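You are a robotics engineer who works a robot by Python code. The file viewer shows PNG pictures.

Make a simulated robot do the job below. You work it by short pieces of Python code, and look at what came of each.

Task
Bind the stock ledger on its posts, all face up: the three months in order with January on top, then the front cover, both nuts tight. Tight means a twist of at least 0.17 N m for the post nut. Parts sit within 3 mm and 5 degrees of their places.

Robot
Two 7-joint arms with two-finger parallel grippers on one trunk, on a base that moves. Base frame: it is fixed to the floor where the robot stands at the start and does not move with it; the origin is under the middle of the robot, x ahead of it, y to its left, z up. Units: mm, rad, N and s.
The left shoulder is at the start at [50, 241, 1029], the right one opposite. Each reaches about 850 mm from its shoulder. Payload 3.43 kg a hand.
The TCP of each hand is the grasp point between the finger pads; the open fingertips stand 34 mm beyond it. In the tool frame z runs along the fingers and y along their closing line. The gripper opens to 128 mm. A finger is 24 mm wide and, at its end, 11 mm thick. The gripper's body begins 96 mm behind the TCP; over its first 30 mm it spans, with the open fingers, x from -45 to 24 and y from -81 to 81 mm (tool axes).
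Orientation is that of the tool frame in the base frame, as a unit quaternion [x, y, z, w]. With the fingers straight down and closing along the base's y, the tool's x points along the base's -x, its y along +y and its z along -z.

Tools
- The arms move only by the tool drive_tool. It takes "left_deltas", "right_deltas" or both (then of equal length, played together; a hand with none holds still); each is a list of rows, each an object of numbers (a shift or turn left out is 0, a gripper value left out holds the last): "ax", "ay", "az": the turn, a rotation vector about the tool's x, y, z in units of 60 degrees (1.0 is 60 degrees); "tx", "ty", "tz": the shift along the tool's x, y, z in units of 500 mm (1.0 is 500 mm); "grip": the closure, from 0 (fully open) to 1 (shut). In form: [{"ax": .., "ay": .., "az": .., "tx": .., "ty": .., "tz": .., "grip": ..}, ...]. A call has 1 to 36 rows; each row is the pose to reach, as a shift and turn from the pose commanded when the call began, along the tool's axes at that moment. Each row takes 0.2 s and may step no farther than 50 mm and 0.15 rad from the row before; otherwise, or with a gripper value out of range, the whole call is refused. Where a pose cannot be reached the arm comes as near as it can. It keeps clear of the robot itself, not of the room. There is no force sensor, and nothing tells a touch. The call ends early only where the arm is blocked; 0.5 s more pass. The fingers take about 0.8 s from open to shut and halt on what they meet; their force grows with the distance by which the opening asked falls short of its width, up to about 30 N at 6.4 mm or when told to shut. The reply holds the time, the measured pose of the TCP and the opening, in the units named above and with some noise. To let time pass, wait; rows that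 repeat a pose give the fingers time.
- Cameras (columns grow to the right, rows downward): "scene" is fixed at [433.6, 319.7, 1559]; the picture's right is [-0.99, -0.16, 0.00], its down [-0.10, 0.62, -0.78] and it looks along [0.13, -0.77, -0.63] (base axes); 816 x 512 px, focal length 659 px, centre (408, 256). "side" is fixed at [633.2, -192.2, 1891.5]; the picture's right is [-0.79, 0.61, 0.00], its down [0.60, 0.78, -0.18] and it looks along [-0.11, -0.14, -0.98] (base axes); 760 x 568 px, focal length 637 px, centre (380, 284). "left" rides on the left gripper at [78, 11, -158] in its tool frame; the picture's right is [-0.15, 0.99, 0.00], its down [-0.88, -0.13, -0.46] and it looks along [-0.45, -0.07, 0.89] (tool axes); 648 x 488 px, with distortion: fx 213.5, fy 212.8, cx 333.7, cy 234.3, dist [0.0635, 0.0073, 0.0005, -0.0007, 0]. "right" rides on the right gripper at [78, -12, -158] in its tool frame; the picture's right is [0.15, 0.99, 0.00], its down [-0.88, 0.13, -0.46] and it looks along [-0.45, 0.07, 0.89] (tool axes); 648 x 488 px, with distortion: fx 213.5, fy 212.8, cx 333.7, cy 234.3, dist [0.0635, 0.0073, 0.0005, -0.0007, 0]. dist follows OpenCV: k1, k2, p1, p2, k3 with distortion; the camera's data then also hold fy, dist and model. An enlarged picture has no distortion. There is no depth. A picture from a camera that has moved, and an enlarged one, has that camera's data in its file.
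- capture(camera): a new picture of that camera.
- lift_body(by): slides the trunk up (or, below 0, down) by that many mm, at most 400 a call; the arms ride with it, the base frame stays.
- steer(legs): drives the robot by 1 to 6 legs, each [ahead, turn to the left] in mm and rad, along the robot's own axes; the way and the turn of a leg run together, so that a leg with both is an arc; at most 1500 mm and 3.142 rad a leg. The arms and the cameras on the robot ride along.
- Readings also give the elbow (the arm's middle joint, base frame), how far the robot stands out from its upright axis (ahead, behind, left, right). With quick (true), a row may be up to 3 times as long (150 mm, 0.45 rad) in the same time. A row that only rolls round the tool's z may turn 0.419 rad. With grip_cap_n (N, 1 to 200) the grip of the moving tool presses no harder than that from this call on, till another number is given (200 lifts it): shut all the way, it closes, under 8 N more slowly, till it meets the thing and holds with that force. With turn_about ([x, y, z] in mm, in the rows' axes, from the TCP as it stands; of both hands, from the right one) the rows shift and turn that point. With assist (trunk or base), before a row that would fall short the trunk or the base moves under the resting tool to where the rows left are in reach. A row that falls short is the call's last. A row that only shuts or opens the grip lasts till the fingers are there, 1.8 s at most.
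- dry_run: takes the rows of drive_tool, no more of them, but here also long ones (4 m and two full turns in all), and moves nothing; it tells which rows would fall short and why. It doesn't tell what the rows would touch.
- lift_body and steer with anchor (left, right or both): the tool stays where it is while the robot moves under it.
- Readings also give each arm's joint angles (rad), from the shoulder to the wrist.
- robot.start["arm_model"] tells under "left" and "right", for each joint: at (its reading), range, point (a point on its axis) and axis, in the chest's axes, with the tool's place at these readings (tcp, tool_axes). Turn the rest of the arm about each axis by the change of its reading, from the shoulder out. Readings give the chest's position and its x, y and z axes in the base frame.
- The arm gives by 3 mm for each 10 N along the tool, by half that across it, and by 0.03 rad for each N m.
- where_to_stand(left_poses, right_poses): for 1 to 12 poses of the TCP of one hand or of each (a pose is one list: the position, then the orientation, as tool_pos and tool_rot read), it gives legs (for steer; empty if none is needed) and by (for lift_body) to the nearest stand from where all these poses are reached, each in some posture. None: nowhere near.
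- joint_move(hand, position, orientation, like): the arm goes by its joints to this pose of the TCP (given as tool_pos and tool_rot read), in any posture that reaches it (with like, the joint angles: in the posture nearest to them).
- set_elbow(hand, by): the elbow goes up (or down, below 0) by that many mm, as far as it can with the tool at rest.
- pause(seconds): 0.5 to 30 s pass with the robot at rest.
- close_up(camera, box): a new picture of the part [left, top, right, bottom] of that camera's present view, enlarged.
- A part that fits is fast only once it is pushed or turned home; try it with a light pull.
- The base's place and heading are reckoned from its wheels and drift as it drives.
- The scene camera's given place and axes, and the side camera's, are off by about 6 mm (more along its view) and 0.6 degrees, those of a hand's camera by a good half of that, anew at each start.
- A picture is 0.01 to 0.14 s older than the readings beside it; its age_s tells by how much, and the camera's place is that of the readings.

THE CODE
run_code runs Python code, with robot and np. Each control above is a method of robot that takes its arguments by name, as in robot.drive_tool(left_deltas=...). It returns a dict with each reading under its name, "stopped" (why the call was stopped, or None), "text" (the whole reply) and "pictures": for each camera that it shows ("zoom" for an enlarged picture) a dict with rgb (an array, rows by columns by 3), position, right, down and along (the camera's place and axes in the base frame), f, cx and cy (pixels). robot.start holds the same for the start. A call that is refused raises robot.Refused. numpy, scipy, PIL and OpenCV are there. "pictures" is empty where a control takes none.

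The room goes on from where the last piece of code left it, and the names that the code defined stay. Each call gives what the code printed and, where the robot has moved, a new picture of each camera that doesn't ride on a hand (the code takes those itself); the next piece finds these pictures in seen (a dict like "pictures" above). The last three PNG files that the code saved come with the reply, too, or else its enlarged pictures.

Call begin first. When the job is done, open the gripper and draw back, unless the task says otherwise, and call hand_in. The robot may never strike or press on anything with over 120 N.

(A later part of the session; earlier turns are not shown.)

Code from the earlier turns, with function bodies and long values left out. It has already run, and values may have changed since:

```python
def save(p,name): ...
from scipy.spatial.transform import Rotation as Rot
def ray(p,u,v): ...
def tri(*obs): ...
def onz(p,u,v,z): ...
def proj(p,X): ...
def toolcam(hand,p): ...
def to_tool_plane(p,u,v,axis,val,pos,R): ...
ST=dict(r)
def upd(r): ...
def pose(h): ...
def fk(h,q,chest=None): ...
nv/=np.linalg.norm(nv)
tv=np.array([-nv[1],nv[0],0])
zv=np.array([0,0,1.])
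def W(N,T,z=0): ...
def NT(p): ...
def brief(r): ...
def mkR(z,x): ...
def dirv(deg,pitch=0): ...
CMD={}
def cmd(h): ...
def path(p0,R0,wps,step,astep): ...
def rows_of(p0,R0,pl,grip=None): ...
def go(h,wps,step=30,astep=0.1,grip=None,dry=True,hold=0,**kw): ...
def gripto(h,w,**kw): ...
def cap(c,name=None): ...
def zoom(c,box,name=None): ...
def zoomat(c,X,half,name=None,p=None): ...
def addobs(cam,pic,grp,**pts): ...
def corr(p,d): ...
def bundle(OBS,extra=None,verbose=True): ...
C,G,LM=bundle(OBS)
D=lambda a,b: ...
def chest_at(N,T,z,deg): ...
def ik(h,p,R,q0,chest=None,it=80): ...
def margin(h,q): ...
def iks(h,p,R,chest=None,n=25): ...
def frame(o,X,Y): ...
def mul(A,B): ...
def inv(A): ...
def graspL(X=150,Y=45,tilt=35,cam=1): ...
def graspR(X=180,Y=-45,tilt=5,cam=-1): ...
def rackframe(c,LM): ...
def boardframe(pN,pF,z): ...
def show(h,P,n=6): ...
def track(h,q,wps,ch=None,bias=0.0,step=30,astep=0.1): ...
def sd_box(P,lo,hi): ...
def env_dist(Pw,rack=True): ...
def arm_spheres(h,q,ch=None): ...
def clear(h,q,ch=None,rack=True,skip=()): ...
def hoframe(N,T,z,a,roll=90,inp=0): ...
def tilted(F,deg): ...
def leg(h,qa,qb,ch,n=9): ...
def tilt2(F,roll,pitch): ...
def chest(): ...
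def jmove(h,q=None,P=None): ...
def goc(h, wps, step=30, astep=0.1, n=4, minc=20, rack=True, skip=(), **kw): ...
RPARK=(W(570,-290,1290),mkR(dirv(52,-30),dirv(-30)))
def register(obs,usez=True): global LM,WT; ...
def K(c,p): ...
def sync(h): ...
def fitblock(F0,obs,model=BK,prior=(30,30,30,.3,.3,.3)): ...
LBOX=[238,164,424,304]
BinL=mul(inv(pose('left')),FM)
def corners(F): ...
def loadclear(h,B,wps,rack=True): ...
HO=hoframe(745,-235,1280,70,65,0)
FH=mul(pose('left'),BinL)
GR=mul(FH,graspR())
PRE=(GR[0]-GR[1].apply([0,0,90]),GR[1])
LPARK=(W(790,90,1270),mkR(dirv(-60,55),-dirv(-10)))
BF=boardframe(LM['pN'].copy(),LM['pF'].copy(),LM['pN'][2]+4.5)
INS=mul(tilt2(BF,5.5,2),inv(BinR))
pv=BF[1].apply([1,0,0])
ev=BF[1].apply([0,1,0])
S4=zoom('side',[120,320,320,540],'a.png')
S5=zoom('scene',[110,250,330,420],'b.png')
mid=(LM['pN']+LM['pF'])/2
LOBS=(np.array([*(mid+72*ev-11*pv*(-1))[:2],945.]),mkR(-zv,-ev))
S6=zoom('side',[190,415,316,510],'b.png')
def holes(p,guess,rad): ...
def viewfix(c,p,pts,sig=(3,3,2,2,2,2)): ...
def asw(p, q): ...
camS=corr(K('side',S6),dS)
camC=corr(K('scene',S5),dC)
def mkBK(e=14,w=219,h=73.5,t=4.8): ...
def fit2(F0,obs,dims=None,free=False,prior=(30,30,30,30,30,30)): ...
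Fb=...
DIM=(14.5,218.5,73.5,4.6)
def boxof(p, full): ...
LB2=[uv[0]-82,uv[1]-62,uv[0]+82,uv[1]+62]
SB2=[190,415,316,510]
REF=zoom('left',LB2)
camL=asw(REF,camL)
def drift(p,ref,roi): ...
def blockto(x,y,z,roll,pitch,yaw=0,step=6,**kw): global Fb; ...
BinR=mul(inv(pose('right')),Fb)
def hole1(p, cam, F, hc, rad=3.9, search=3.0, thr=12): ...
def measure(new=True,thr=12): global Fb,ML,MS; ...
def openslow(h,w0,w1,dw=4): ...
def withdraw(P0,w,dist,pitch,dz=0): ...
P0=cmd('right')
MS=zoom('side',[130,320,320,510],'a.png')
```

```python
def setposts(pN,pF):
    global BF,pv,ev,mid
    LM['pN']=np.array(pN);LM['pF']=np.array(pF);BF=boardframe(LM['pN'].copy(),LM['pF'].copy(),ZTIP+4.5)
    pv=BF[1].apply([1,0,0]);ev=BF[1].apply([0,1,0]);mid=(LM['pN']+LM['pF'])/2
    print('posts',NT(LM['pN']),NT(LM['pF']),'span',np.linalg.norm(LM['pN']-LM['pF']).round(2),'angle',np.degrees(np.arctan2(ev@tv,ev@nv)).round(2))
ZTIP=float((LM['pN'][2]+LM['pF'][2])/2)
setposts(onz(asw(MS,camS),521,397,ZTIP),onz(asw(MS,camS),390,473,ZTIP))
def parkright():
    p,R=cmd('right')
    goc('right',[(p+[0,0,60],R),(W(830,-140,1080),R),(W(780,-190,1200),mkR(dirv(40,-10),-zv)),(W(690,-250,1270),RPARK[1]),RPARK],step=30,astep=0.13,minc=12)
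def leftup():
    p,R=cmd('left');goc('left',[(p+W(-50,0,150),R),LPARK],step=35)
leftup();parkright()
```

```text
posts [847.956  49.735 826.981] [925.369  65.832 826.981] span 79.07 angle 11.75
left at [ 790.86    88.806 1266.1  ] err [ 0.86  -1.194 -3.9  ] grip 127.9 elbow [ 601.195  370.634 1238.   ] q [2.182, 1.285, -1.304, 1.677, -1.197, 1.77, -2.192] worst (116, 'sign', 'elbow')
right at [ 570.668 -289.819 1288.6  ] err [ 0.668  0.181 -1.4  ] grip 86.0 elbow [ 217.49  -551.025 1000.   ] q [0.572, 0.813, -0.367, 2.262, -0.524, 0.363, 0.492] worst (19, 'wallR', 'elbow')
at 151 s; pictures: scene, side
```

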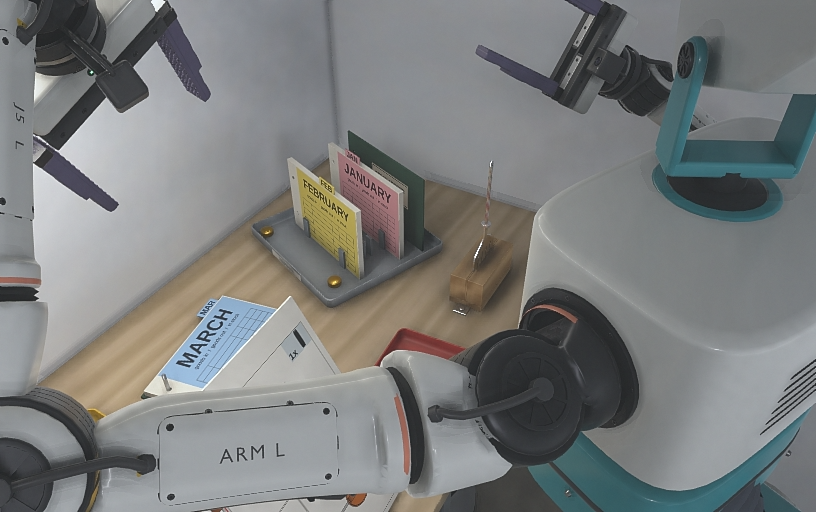

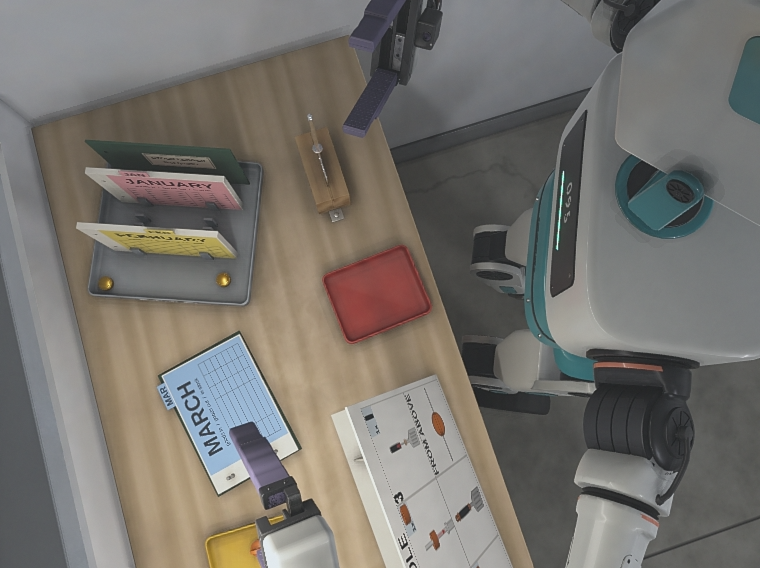

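```python
r=upd(robot.set_elbow(hand='right',by=-55));print(NT(ST['right_elbow']),ST['right_joint angles'],clear('right',ST['right_joint angles']));CMD.pop('right',None)
gripto('right',44)
def rackframe(c,LM):
    l=(LM[c+'TLf']+LM[c+'TLb'])/2;r=(LM[c+'TRf']+LM[c+'TRb'])/2;X=r-l;X[2]=0;X/=np.linalg.norm(X)
    o=(l+r)/2-X*94.5-zv*73.5;return frame(o,X,zv)
FM=rackframe('f',LM);GL=mul(FM,graspL(X=143,Y=42))
gripto('left',34)
goc('left',[(W(850,-150,1130),mkR(dirv(-30,55),-dirv(-21))),(GL[0]+[0,0,130],GL[1]),(GL[0]+[0,0,90],GL[1])],step=30)
sync('left');go('left',(GL[0]+[0,0,85],GL[1]),step=20)
E1=zoom('left',[238,120,424,260],'a.png')
kk=K('left',E1);print({k:proj(kk,LM[k])[0].round(1).tolist() for k in('fTRb','fTRf','fTLb','fTLf')})
```

```text
[ 250.303 -498.29   946.8  ] [0.478, 0.55, -0.168, 2.262, -1.044, 0.565, 0.932] (71, 'wallR', 'elbow')
right width 44.1 None
left width 33.8 None
left at [ 875.752 -314.968  988.6  ] err [ 0.78   0.357 -0.392] grip 33.8 elbow [ 689.072   28.682 1201.8  ] q [1.676, 0.138, -1.717, 1.134, -1.976, 1.218, -1.967] worst (87, 'sign', 'elbow')
left at [ 872.224 -315.79   983.7  ] err [-2.748 -0.465 -0.292] [ 0.006  0.001 -0.002] grip 33.8 elbow [ 686.991   30.068 1199.4  ] q [1.667, 0.143, -1.723, 1.152, -1.99, 1.208, -1.948]
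{'fTRb': [261.0, 35.3], 'fTRf': [303.9, 27.7], 'fTLb': [359.4, 453.2], 'fTLf': [376.9, 449.9]}
at 161 s; pictures: scene, side, a.png
```

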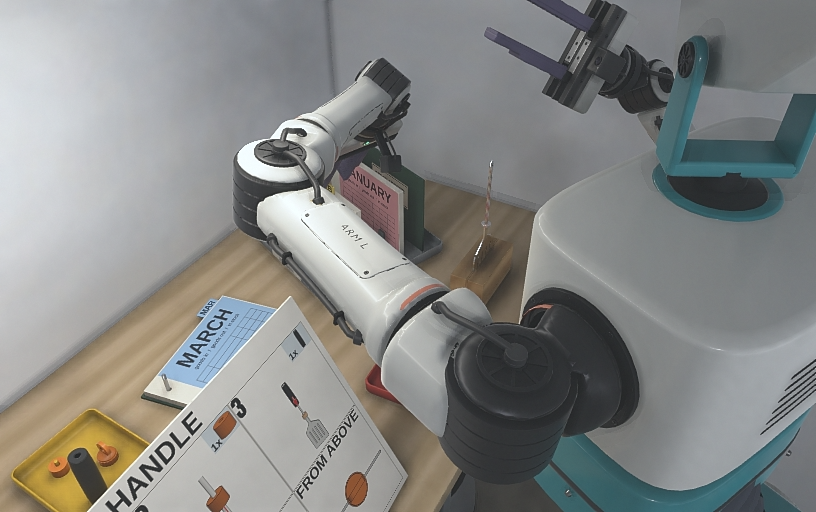

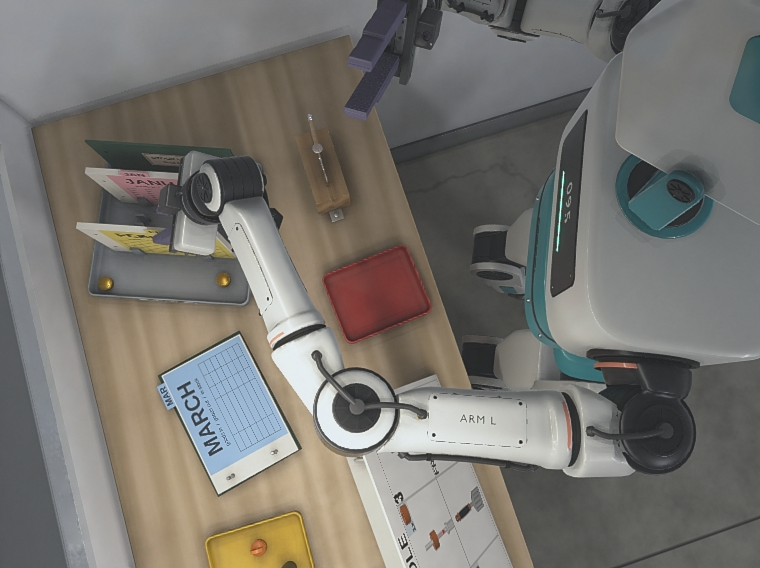

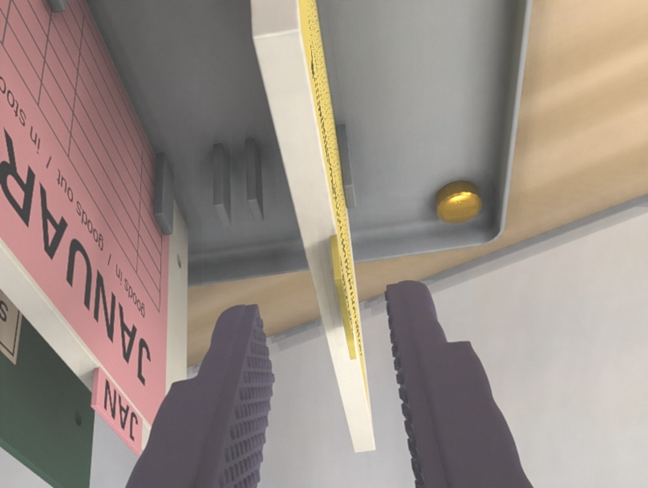

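```python
def pickup(FM,GL,w=30):
    global BinL
    gripto('left',w)
    go('left',GL,step=15)
    p=pose('left')[0];e=GL[0]-p;n=FM[1].apply([0,0,1])
    if abs(e@n)>0.6: go('left',(cmd('left')[0]+n*(e@n),GL[1]))
    gripto('left',0);upd(robot.pause(seconds=1.2));print('width',ST['left_grip_width'])
    a=zoom('left',LBOX,'a.png');BinL=mul(inv(pose('left')),FM);p,R=cmd('left')
    go('left',(p+[0,0,15],R),step=3,grip=1);go('left',(p+[0,0,55],R),step=5)
    b=zoom('left',LBOX,'b.png')
FM=(FM[0]+FM[1].apply([0,0,-1.4]),FM[1]);GL=mul(FM,graspL(X=143,Y=42))
pickup(FM,GL)
```

```text
left width 30.0 None
left at [ 873.695 -318.452  898.9  ] err [-0.758 -1.827 -0.092] [ 0.006  0.001 -0.002] grip 30.0 elbow [ 689.6     20.278 1160.2  ] q [1.532, 0.112, -1.798, 1.096, -2.093, 1.087, -1.878]
left at [ 874.487 -314.991  899.8  ] err [-0.7   -0.202  0.808] [ 0.006  0.001 -0.002] grip 30.0 elbow [ 689.488   24.799 1157.5  ] q [1.532, 0.119, -1.798, 1.101, -2.093, 1.086, -1.88]
left width 9.5 None
width 9.5
left at [ 874.804 -314.985  912.2  ] err [-0.384 -0.196 -1.792] [ 0.008  0.    -0.003] grip 9.5 elbow [ 687.758   24.294 1163.7  ] q [1.555, 0.122, -1.785, 1.108, -2.07, 1.107, -1.897]
left at [ 872.812 -316.855  953.1  ] err [-2.375 -2.066 -0.892] [ 0.005  0.003 -0.002] grip 9.5 elbow [ 688.717   27.284 1183.   ] q [1.621, 0.134, -1.751, 1.138, -2.021, 1.164, -1.925]
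at 170 s; pictures: scene, side, a.png, b.png
```

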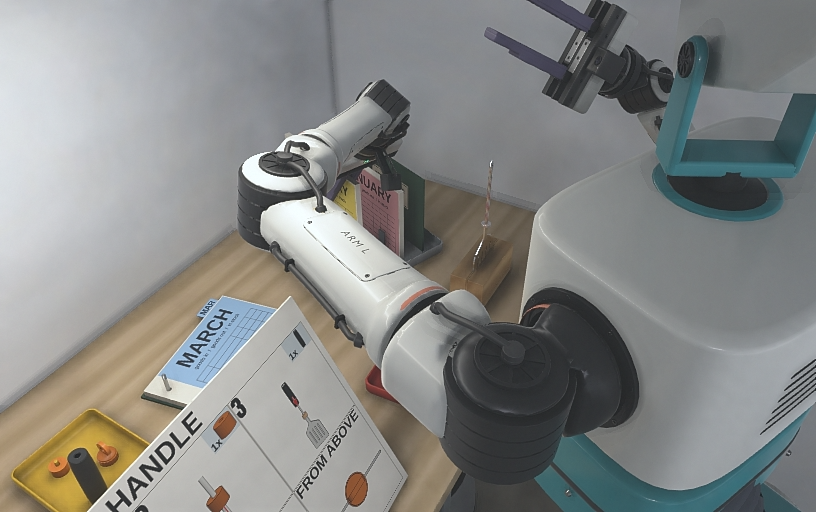

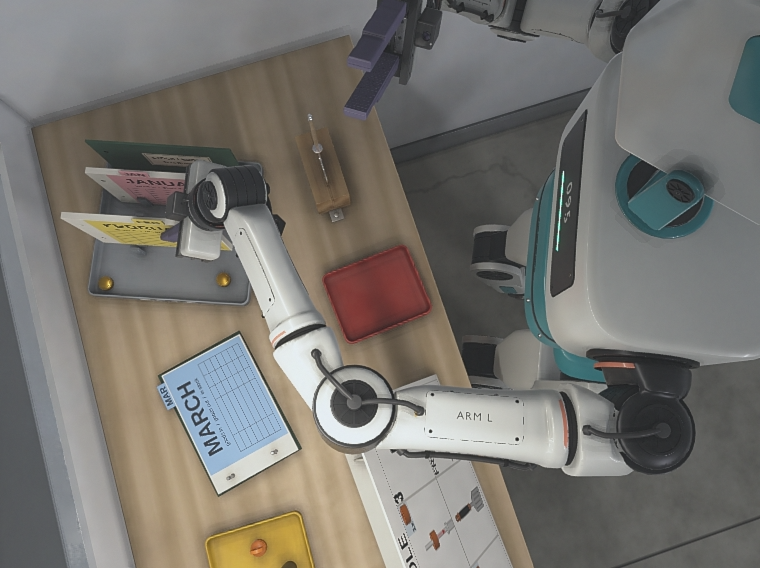

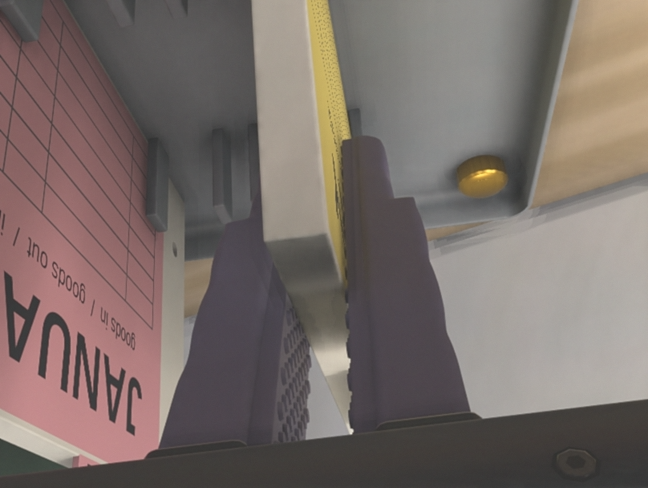

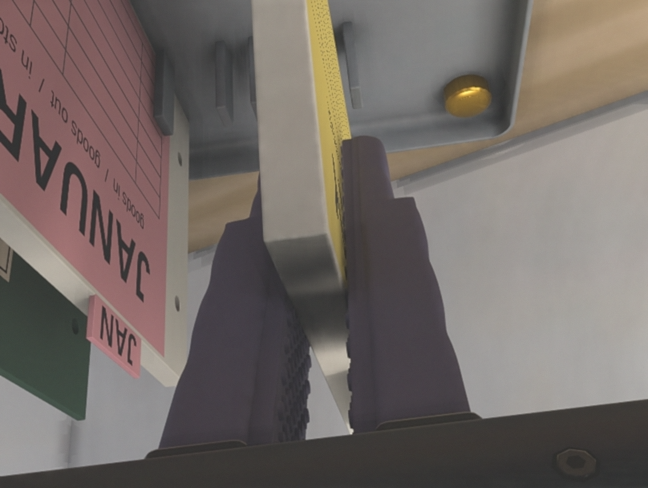

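```python
def tohandover():
    global GR,PRE,FH
    p,R=cmd('left');goc('left',(np.array([p[0],p[1],GL[0][2]+190]),R),step=22)
    HL=mul(HO,inv(BinL));wp=[(W(850,-265,1190),R*Rot.from_rotvec((R.inv()*HL[1]).as_rotvec()*0.3)),HL]
    c=loadclear('left',BinL,wp);print(c);assert c[0]>25
    goc('left',wp,step=22,astep=0.08,n=5)
    E=zoom('left',LBOX,'a.png')
    sync('right');FH=mul(pose('left'),BinL);GR=mul(FH,graspR(X=175))
    PRE=(GR[0]-GR[1].apply([0,0,90]),GR[1])
    goc('right',[(PRE[0]+W(-60,0,0),PRE[1]),PRE],step=22,astep=0.08)
    F2=zoom('right',[200,100,460,296],'b.png');m=mkBK(*DIM)
    print({k:proj(K('right',F2),FH[1].apply(m[k])+FH[0])[0].round().tolist() for k in('BRf','BRb')})
tohandover()
```

```text
left at [ 874.465 -313.726 1089.   ] err [-0.722  1.063  0.008] grip 9.5 elbow [ 679.741   28.675 1249.9  ] q [1.827, 0.122, -1.635, 1.075, -1.857, 1.344, -2.084] worst (107, 'sign', 'elbow')
(47, 'rack')
left at [ 806.158 -173.149 1316.5  ] err [-0.739 -0.247 -0.024] grip 9.5 elbow [ 676.871  278.262 1222.9  ] q [1.789, 0.944, -1.101, 1.759, -1.415, 0.955, -1.714] worst (108, 'sign', 'elbow')
right at [ 711.61  -308.134 1243.5  ] err [-1.341  1.573  2.059] grip 44.1 elbow [ 369.313 -462.309  980.5  ] q [0.819, 0.265, -0.302, 1.487, -0.871, 1.058, 0.531] worst (88, 'spat', 'fore')
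{'BRf': [338.0, 316.0], 'BRb': [318.0, 313.0]}
at 180 s; pictures: scene, side, a.png, b.png
```

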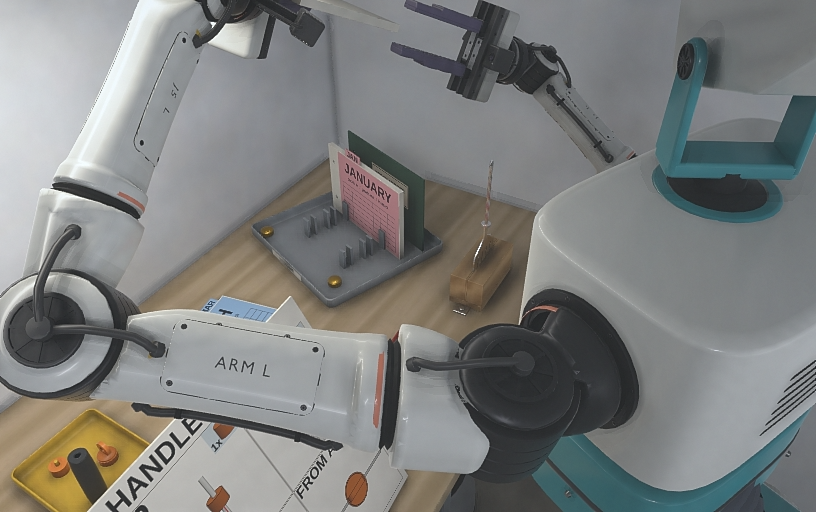

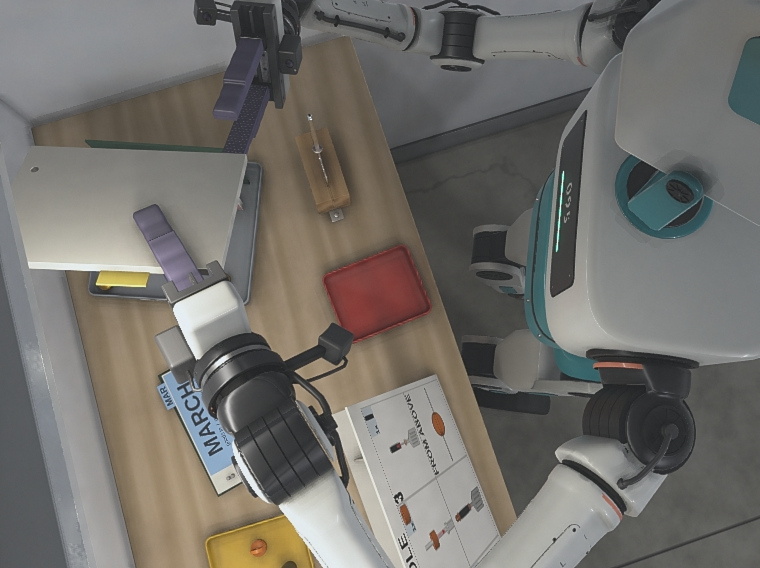

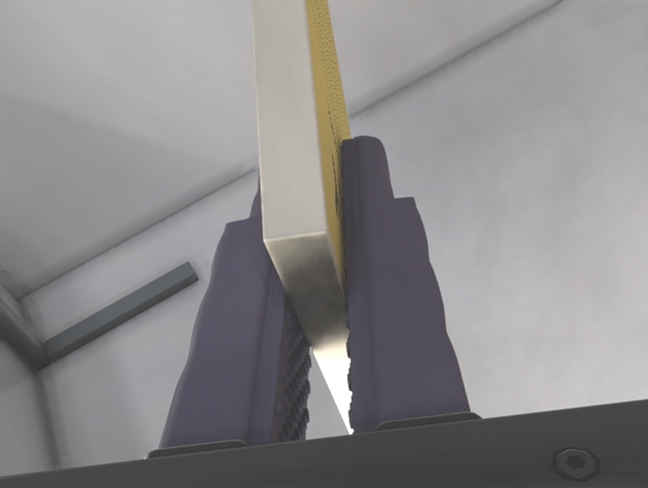

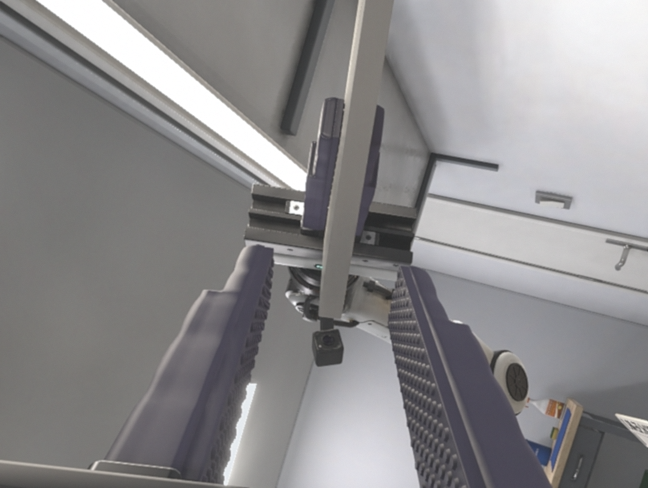

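```python
def takeover():
    global BinR
    go('right',GR,step=15)
    F=mul(pose('left'),BinL);e=mul(inv(F),pose('right'))[0];print('TCP in block',e)
    if abs(e[2])>0.8: p,R=cmd('right');go('right',(p-F[1].apply([0,0,e[2]]),R))
    zoom('left',[200,100,460,296],'a.png')
    gripto('right',0);upd(robot.pause(seconds=1.2));print('right width',ST['right_grip_width'])
    BinR=mul(inv(pose('right')),mul(pose('left'),BinL))
takeover()
assert 8.5<ST['right_grip_width']<11
gripto('left',26);upd(robot.pause(seconds=0.5));E14=zoom('left',[200,100,460,296],'b.png')
```

```text
right at [ 748.557 -237.076 1281.2  ] err [-0.017 -0.668  1.572] [ 0.005  0.    -0.003] grip 44.1 elbow [ 411.798 -434.262 1007.1  ] q [0.934, 0.127, -0.41, 1.45, -0.977, 0.911, 0.574]
TCP in block [174.214 -44.778  -2.073]
right at [ 749.284 -235.229 1280.   ] err [0.397 0.354 2.247] [ 0.005  0.    -0.003] grip 44.1 elbow [ 411.981 -432.076 1004.9  ] q [0.929, 0.126, -0.412, 1.45, -0.977, 0.909, 0.571]
right width 9.6 None
right width 9.6
left width 25.9 None
at 186 s; pictures: scene, side, a.png, b.png
```

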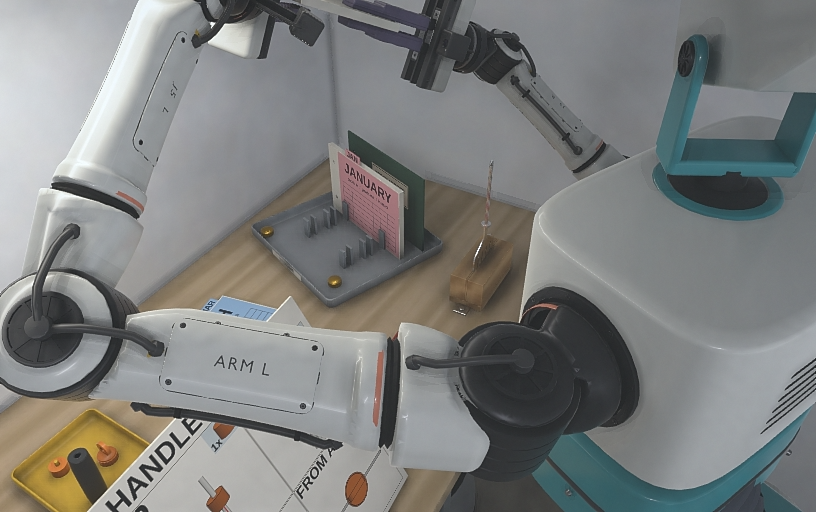

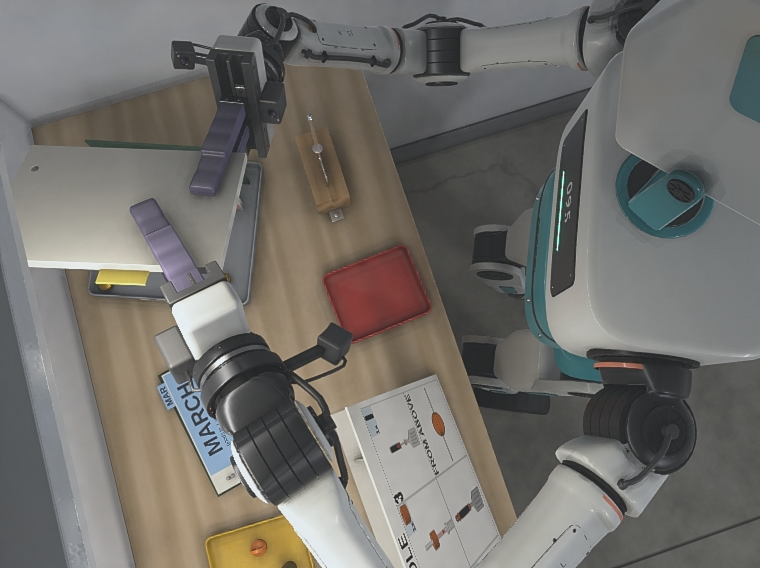

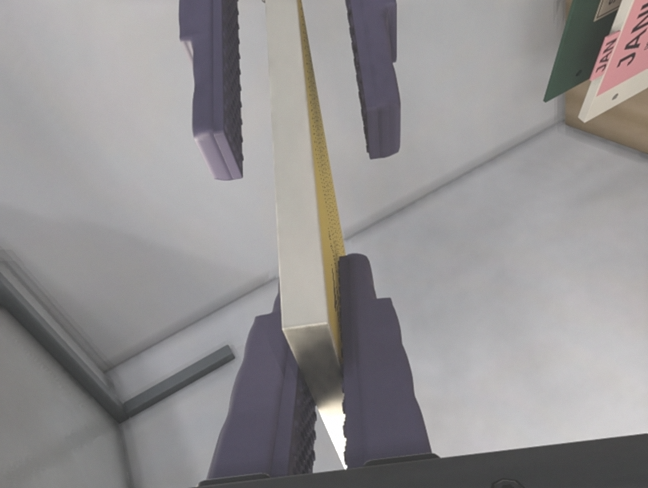

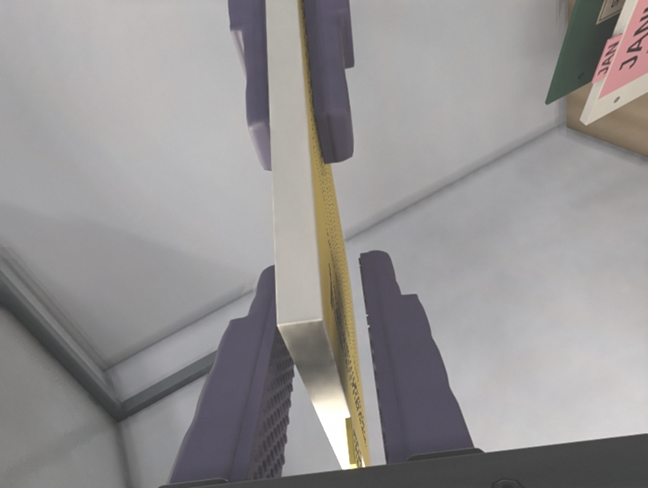

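```python
def flipdown():
    global INS
    gripto('left',56);p,R=cmd('left')
    goc('left',[(p-R.apply([0,0,100]),R),LPARK],step=30)
    INS=mul(tilt2(BF,6,2),inv(BinR))
    wp=[(W(830,-160,1220),mkR(dirv(40),-zv)),(INS[0]+W(-10,0,230),INS[1])]
    c=loadclear('right',BinR,wp);print(c);assert c[0]>25
    goc('right',wp,step=22,astep=0.1,n=4)
    goc('right',(INS[0]+[0,0,35]+25*pv,INS[1]),step=18,n=3,minc=10)
def observe():
    global S4,S5,S6,REF,LOBS
    S4=zoom('side',[120,300,330,520]);S5=zoom('scene',[110,225,330,410],'c.png')
    LOBS=(np.array([*(mid+74*ev+9*pv)[:2],945.]),mkR(-zv,-ev))
    gripto('left',128)
    goc('left',[(LOBS[0]+W(-40,0,150),LOBS[1]),LOBS],step=28)
    upd(robot.pause(seconds=0.5))
    REF=zoom('left',LB2,'a.png');S6=zoom('side',SB2,'b.png')
    F=mul(pose('right'),BinR);m=mkBK(*DIM)
    for c,p in(('left',REF),('side',S6),('scene',S5)):
        print(c,{k:proj(K(c,p),F[1].apply(m[k])+F[0])[0].round().tolist() for k in('H1','H2','TLf','TRf','BRf')},{k:proj(K(c,p),LM[k])[0].round(1).tolist() for k in('pN','pF')})
flipdown();observe()
```

```text
left width 55.8 None
left at [ 788.663   91.424 1267.7  ] err [-1.337  1.424 -2.3  ] grip 55.8 elbow [ 613.477  362.882 1227.4  ] q [1.977, 1.264, -1.042, 1.677, -1.241, 1.84, -2.171] worst (114, 'sign', 'elbow')
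(76, 'sign')
right at [ 869.834 -120.12  1083.7  ] err [1.178 1.025 2.435] grip 9.6 elbow [ 440.765 -403.671 1029.5  ] q [1.063, 0.028, -1.229, 1.517, -0.12, -0.656, 2.539] worst (47, 'wallR', 'elbow')
right at [ 883.839 -144.763  887.9  ] err [0.094 0.859 1.635] grip 9.6 elbow [ 372.51  -307.087  922.4  ] q [0.548, -0.168, -0.819, 1.059, -0.723, -0.059, 2.468] worst (36, 'blk', 'fore')
left width 127.9 None
left at [960.398  61.288 943.   ] err [-0.547 -2.749 -2.   ] grip 127.9 elbow [ 702.276  215.329 1167.7  ] q [1.543, 0.754, -1.487, 0.913, -1.627, 1.606, -2.34] worst (52, 'sign', 'elbow')
left {'H1': [232.0, 424.0], 'H2': [160.0, 67.0], 'TLf': [305.0, 530.0], 'TRf': [-462.0, 676.0], 'BRf': [-909.0, 41.0]} {'pN': [274.5, 75.6], 'pF': [319.2, 378.0]}
side {'H1': [147.0, 314.0], 'H2': [421.0, 156.0], 'TLf': [59.0, 430.0], 'TRf': [-348.0, -315.0], 'BRf': [154.0, -597.0]} {'pN': [494.2, 226.0], 'pF': [232.2, 378.0]}
scene {'H1': [258.0, 324.0], 'H2': [394.0, 356.0], 'TLf': [187.0, 332.0], 'TRf': [397.0, 48.0], 'BRf': [622.0, 89.0]} {'pN': [385.9, 450.8], 'pF': [251.6, 414.2]}
at 212 s; pictures: scene, side, c.png, a.png, b.png
```

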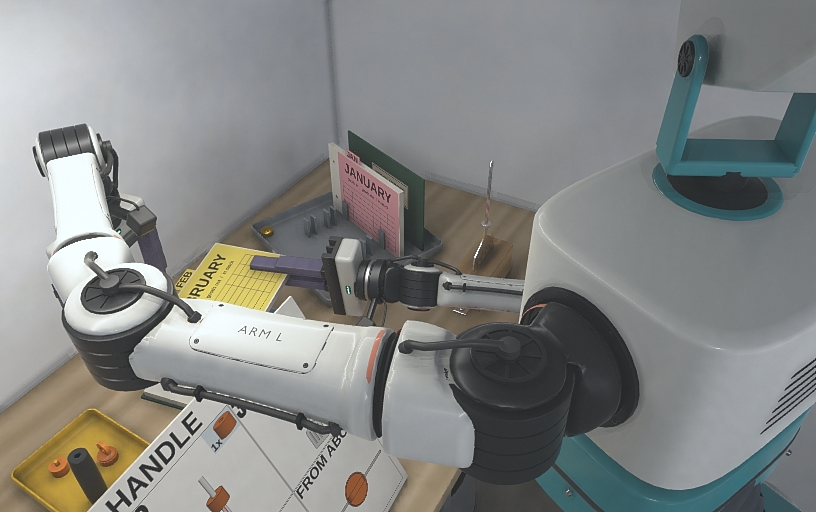

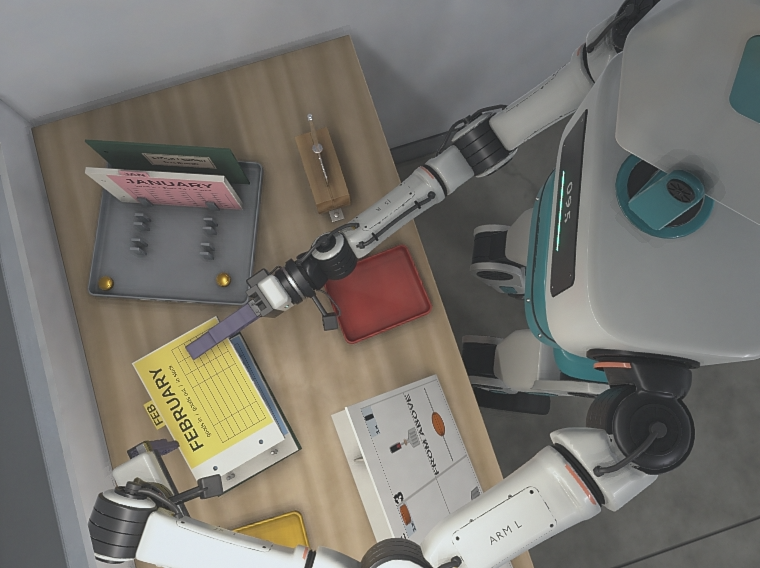

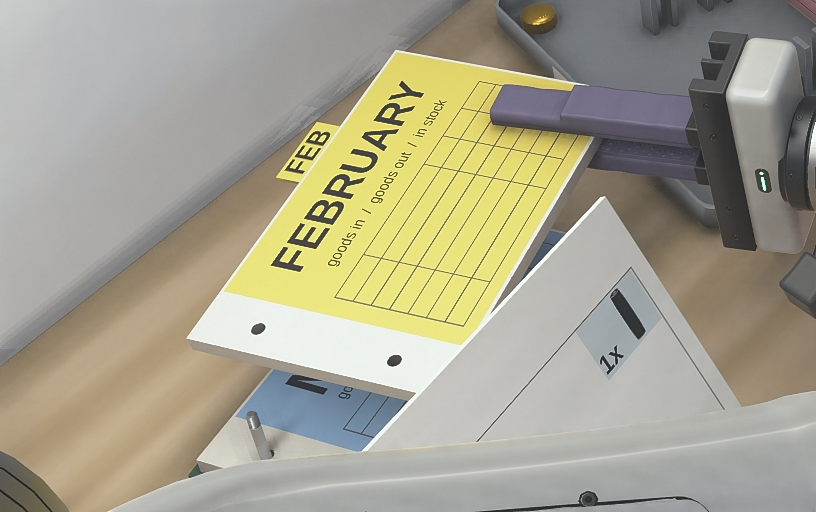

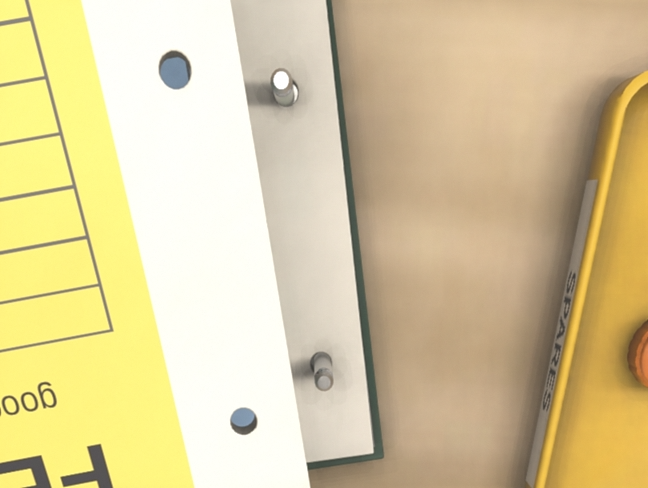

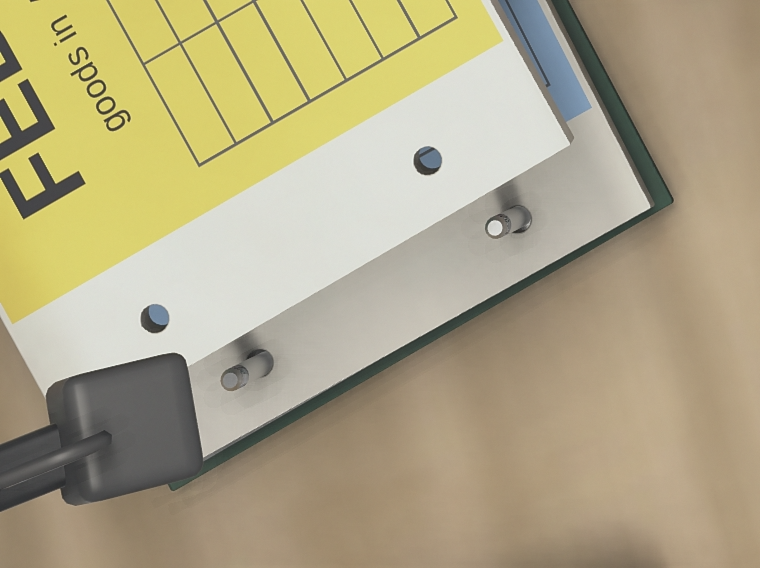

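```python
def lock(sideposts,leftposts,oL,oS,oC):
    global camL,Fb,BinR
    cs=asw(S6,camS);setposts(onz(cs,*sideposts[0],ZTIP),onz(cs,*sideposts[1],ZTIP))
    d=viewfix('left',REF,dict(pN=leftposts[0],pF=leftposts[1]));camL=corr(K('left',REF),d)
    Fb=fit2(mul(pose('right'),BinR),[(camL,oL),(cs,oS),(asw(S5,camC),oC)]);BinR=mul(inv(pose('right')),Fb);print('TCP in block',inv(BinR)[0])
lock([(495,228),(231,380)],[(281,80),(324,381)],dict(H2=(175,69.5),H1=(243.5,420.5)),dict(H2=(427.5,160.5),H1=(154.5,318),BLf=(570,144)),dict(H1=(258,329),H2=(394,360),TLf=(187,338),TRf=(395,50)))
ROI=(520,90,625,460)
blockto(-0.5,0,12,7.2,2);rel=measure()
blockto(-0.6,0,4,7.2,2,step=3);rel=measure()
```

```text
posts [847.968  50.272 826.981] [925.878  66.198 826.981] span 79.52 angle 11.55
viewfix left [-1.11  0.05 -1.56  0.17 -0.15 -0.01] [-0.  -0.3 -0.   0.3]
rel to posts [23.4  -0.57 33.57] [-2.13 -7.06  0.23] dims [ 14.5 218.5  73.5   4.6] res [-0.7 -1.2 -0.5  0.4  0.3 -0.  -0.3  0.3 -1.  -0.  -0.6  0.6 -0.5  1.4 -0.6  0.5  0.4 -0.2]
TCP in block [176.41  -44.294  -0.264]
right at [ 880.834 -121.538  868.9  ] err [2.07  0.484 3.869] [ 0.005  0.006 -0.007] grip 9.6 elbow [ 368.876 -269.767  915.7  ] q [0.473, -0.272, -0.707, 0.977, -0.058, 0.021, 1.628]
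drift [-0.2 -1.3] 1.0 holes [(3.68, 35), (3.66, 32), (3.66, 35), (3.67, 34)]
rel [-0.85  0.05 12.3 ] [-1.81 -7.23  0.37] vs hand [-0.7 -0.6 -1.6  0.2 -0.  -0. ] res [-0.  -0.4  0.4  0.2 -2.6  0.6  0.7 -0.9]
Traceback (most recent call last):
  File "code56", line 10, in <module>
    blockto(-0.6,0,4,7.2,2,step=3);rel=measure()
    ~~~~~~~^^^^^^^^^^^^^^^^^^^^^^^
  File "code42", line 30, in blockto
    D_=mul(T,inv(Fb));r=go('right',mul(D_,cmd('right')),step=step,astep=0.02,**kw);Fb=T;return r
                        ~~^^^^^^^^^^^^^^^^^^^^^^^^^^^^^^^^^^^^^^^^^^^^^^^^^^^^^^^^
  File "code8", line 38, in go
    CMD.pop(h,None);raise RuntimeError('MOVE: %s %s %s\n%s'%(r['stopped'],e,ea,r['text']))
                    ^^^^^^^^^^^^^^^^^^^^^^^^^^^^^^^^^^^^^^^^^^^^^^^^^^^^^^^^^^^^^^^^^^^^^^
RuntimeError: MOVE: stopped in row 3 (right hand): the arm was blocked (arm near the robot's body); the commanded pose is now the measured one [0.349 0.973 7.404] [ 0.     0.001 -0.012]
clock: 215.9
left_tool_pos: [926.1, -261.7, 943.1]
left_tool_rot: [0.071, 0.997, -0.001, 0.002]
left_grip_width: 127.9
left_joint angles: [1.545, 0.756, -1.487, 0.915, -1.627, 1.607, -2.339]
left_elbow: [736.2, -30.9, 1169.9]
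right_tool_pos: [787.2, -406.5, 864.2]
right_tool_rot: [0.494, 0.526, 0.444, 0.531]
right_grip_width: 9.6
right_joint angles: [0.461, -0.286, -0.686, 0.96, -0.072, 0.04, 1.607]
right_elbow: [255.9, -372.7, 919.1]
right joints allow a turn about the tool's z of: [2.618, 0.0]
trunk travel left (down, up): [-344.0, 57.0]
robot x, y, heading: [218.2, -137.3, -0.788]
stands out: [649.0, 280.0, 500.0, 304.0]
chest position: [219.5, -133.9, 1171.6]
chest axes: [[0.706, -0.7082, -0.0002], [0.7082, 0.706, -0.0001], [0.0003, -0.0001, 1.0]]
stopped in row 3 (right hand): the arm was blocked (arm near the robot's body); the commanded pose is now the measured one
at 216 s; pictures: scene, side, a.png, b.png
```

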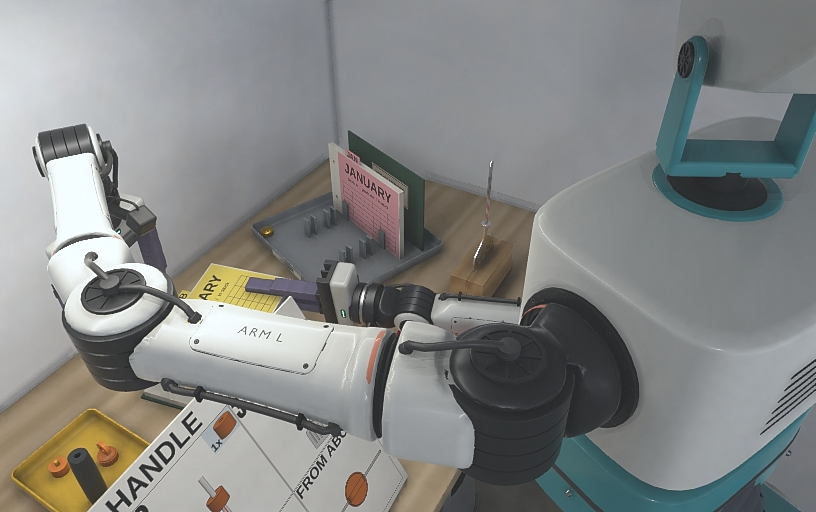

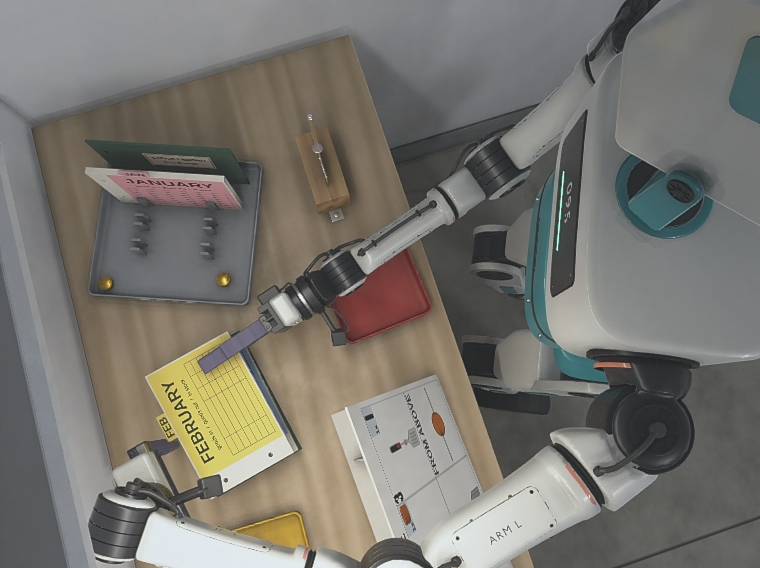

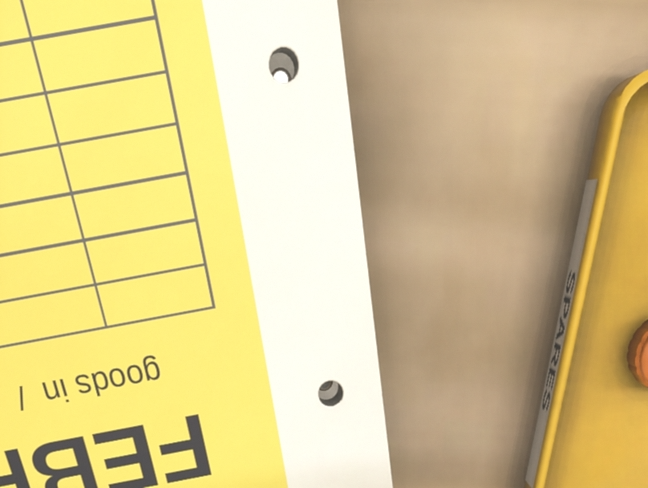

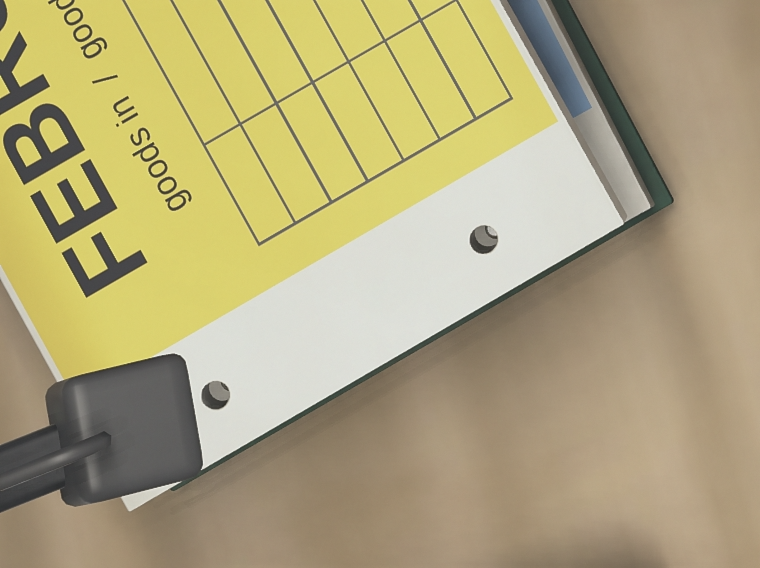

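```python
p,R=sync('right');go('right',(p+[0,0,14],R),step=5)
r=upd(robot.set_elbow(hand='right',by=50));print(r['stopped'],NT(ST['right_elbow']),ST['right_joint angles'],clear('right',ST['right_joint angles']));sync('right')
rel=measure()
```

```text
right at [ 877.911 -120.767  876.4  ] err [ 0.277  0.416 -1.8  ] [ 0. -0.  0.] grip 9.6 elbow [ 363.873 -269.413  917.3  ] q [0.459, -0.276, -0.695, 1.019, -0.065, -0.012, 1.609]
None [ 363.873 -269.413  917.3  ] [0.461, -0.274, -0.696, 1.019, -0.063, -0.012, 1.611] (37, 'table', 'body')
drift [-0.1 -1.1] 1.0 holes [(3.62, 35), (3.66, 33), (3.68, 39), (3.77, 42)]
rel [ 0.06  0.43 19.68] [-1.75 -7.5  -0.14] vs hand [ 0.7  0.5 -1.1  0.2  0.   0.1] res [ 0.1 -0.3 -0.7  0.  -2.8  0.3  1.1  0.2]
at 217 s; pictures: scene, side, a.png, b.png
```

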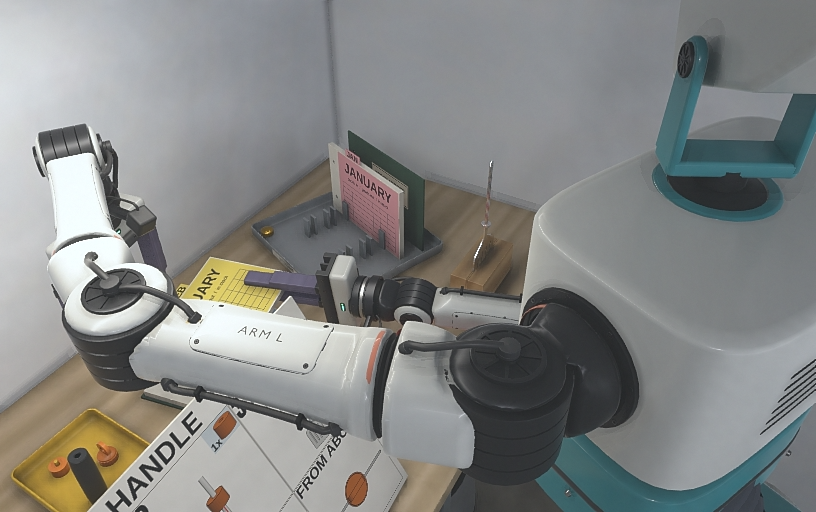

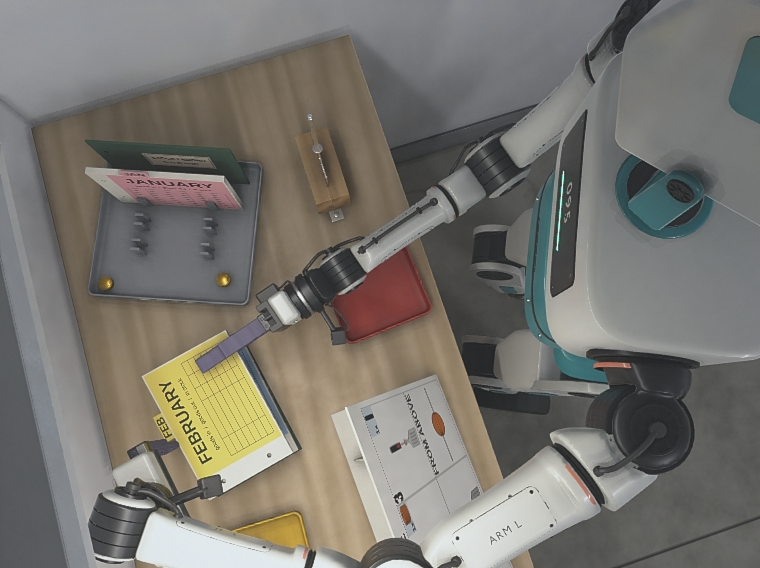

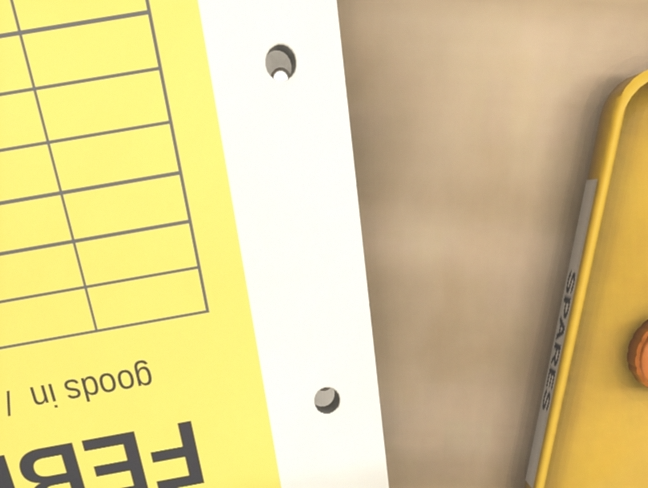

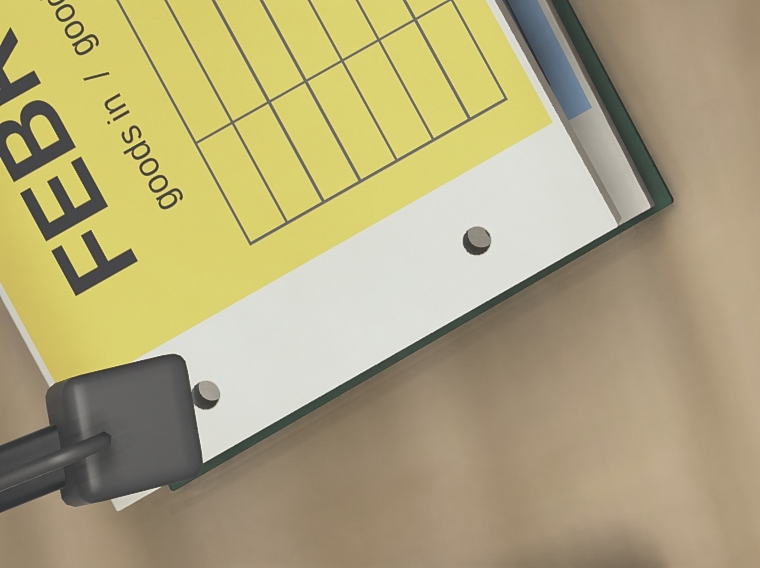

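```python
INSF=mul(mul(BF,(np.array([0,0,-7.]),Rot.from_rotvec(np.radians([-2,-7.2,0])))),inv(BinR))
UP=(INSF[0]+[0,0,130]+15*pv,INSF[1])
qnow=np.array(ST['right_joint angles']);qa=track('right',qnow,[UP])[-1];print('now->up',qa)
for seed in([0.68,-0.23,-1.15,0.85,0.9,0.2,1.1],[0.8,-0.2,-1.4,0.85,1.3,0.3,1.0]):
    qi=ik('right',*INSF,seed);qs=track('right',qi,[UP],step=10);qb=qs[-1]
    print(qi,clear('right',qi,skip=('table',)),NT(fk('right',qi)[2][3]).round(),'\n up',qb,clear('right',qb))
    print(' back',track('right',qb,[INSF],step=10)[-1])
    for s in(.25,.5,.75):
        t,Rm,_,_=fk('right',qa+(qb-qa)*s);print('   dev',NT(t-UP[0]).round(),np.degrees((UP[1].inv()*Rot.from_matrix(Rm)).as_rotvec()).round())
```

```text
now->up [ 0.556 -0.194 -0.743  1.321  0.034 -0.33   1.663]
[ 0.535 -0.223 -0.859  0.9    0.895  0.13   0.836] (11, 'red', 'fore') [ 376. -288.  921.] 
 up [ 0.419 -0.381 -0.477  1.321  0.372 -0.381  0.985] (77, 'rack', 'motor')
 back [ 0.51  -0.246 -0.795  0.9    0.617  0.107  1.046]
   dev [1. 1. 2.] [ 0. -0. -0.]
   dev [1. 1. 2.] [ 0. -0. -0.]
   dev [1. 1. 2.] [ 0. -0. -0.]
[ 0.642 -0.153 -1.107  0.9    1.43   0.251  0.562] (11, 'red', 'fore') [ 391. -315.  934.] 
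 up [ 0.904  0.028 -1.272  1.321  2.645  0.445 -0.333] (65, 'spat', 'fore')
 back [ 0.625 -0.163 -1.068  0.9    1.375  0.231  0.577]
   dev [-21.  56.  48.] [-11.  12.  -1.]
   dev [-29.  62.  78.] [-19.  12.   1.]
   dev [-15.  36.  66.] [-15.   6.   2.]
at 217 s; pictures: none, as the robot has not moved
```

```python
p,R=cmd('left');goc('left',(p+W(-30,0,110),R),step=30)
p,R=sync('right');go('right',(p+[0,0,18]+8*pv,Rot.from_rotvec(np.cross(zv,R.apply([0,0,1]))*np.radians(-1.8))*R),step=6)
q0=np.array(ST['right_joint angles']);P=sync('right')
qA=q0.copy();qA[4]+=1.4;qA[6]-=1.4;qA=ik('right',*P,qA)
qB=ik('right',*P,[0.7,-0.1,-1.15,q0[3],1.6,0.3,0.35])
print(q0,qA,qB,NT(fk('right',qB)[2][3]))
for a,b in((q0,qA),(qA,qB),(q0,qB)):
    print([NT(fk('right',a+(b-a)*s)[0]-fk('right',a)[0]).round().tolist() for s in(.25,.5,.75)])
qs=track('right',qB,[INSF],step=5);print(qs[-1],NT(fk('right',qs[-1])[2][3]))
```

```text
left at [ 930.388   62.78  1054.   ] err [-0.556 -1.256 -1.   ] grip 127.9 elbow [ 693.22   233.766 1210.4  ] q [1.728, 0.81, -1.438, 1.059, -1.599, 1.833, -2.243] worst (93, 'sign', 'elbow')
right at [ 880.58  -128.627  895.5  ] err [0.901 0.45  1.   ] [ 0.001 -0.     0.001] grip 9.6 elbow [ 365.122 -279.259  915.   ] q [0.471, -0.248, -0.705, 1.068, -0.042, -0.023, 1.621]
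[ 0.471 -0.248 -0.705  1.068 -0.042 -0.023  1.621] [ 0.414 -0.326 -0.556  1.069  1.231 -0.099  0.184] [ 0.651 -0.106 -1.067  1.069  1.876  0.23   0.097] [ 388.3   -330.499  933.553]
[[1.0, -2.0, -2.0], [1.0, -2.0, -4.0], [1.0, -1.0, -3.0]]
[[2.0, 7.0, 15.0], [2.0, 10.0, 20.0], [1.0, 8.0, 14.0]]
[[-3.0, 15.0, 17.0], [-4.0, 18.0, 27.0], [-2.0, 12.0, 22.0]]
[ 0.668 -0.141 -1.163  0.901  1.504  0.28   0.547] [ 394.684 -320.808  937.565]
at 220 s; pictures: scene, side
```

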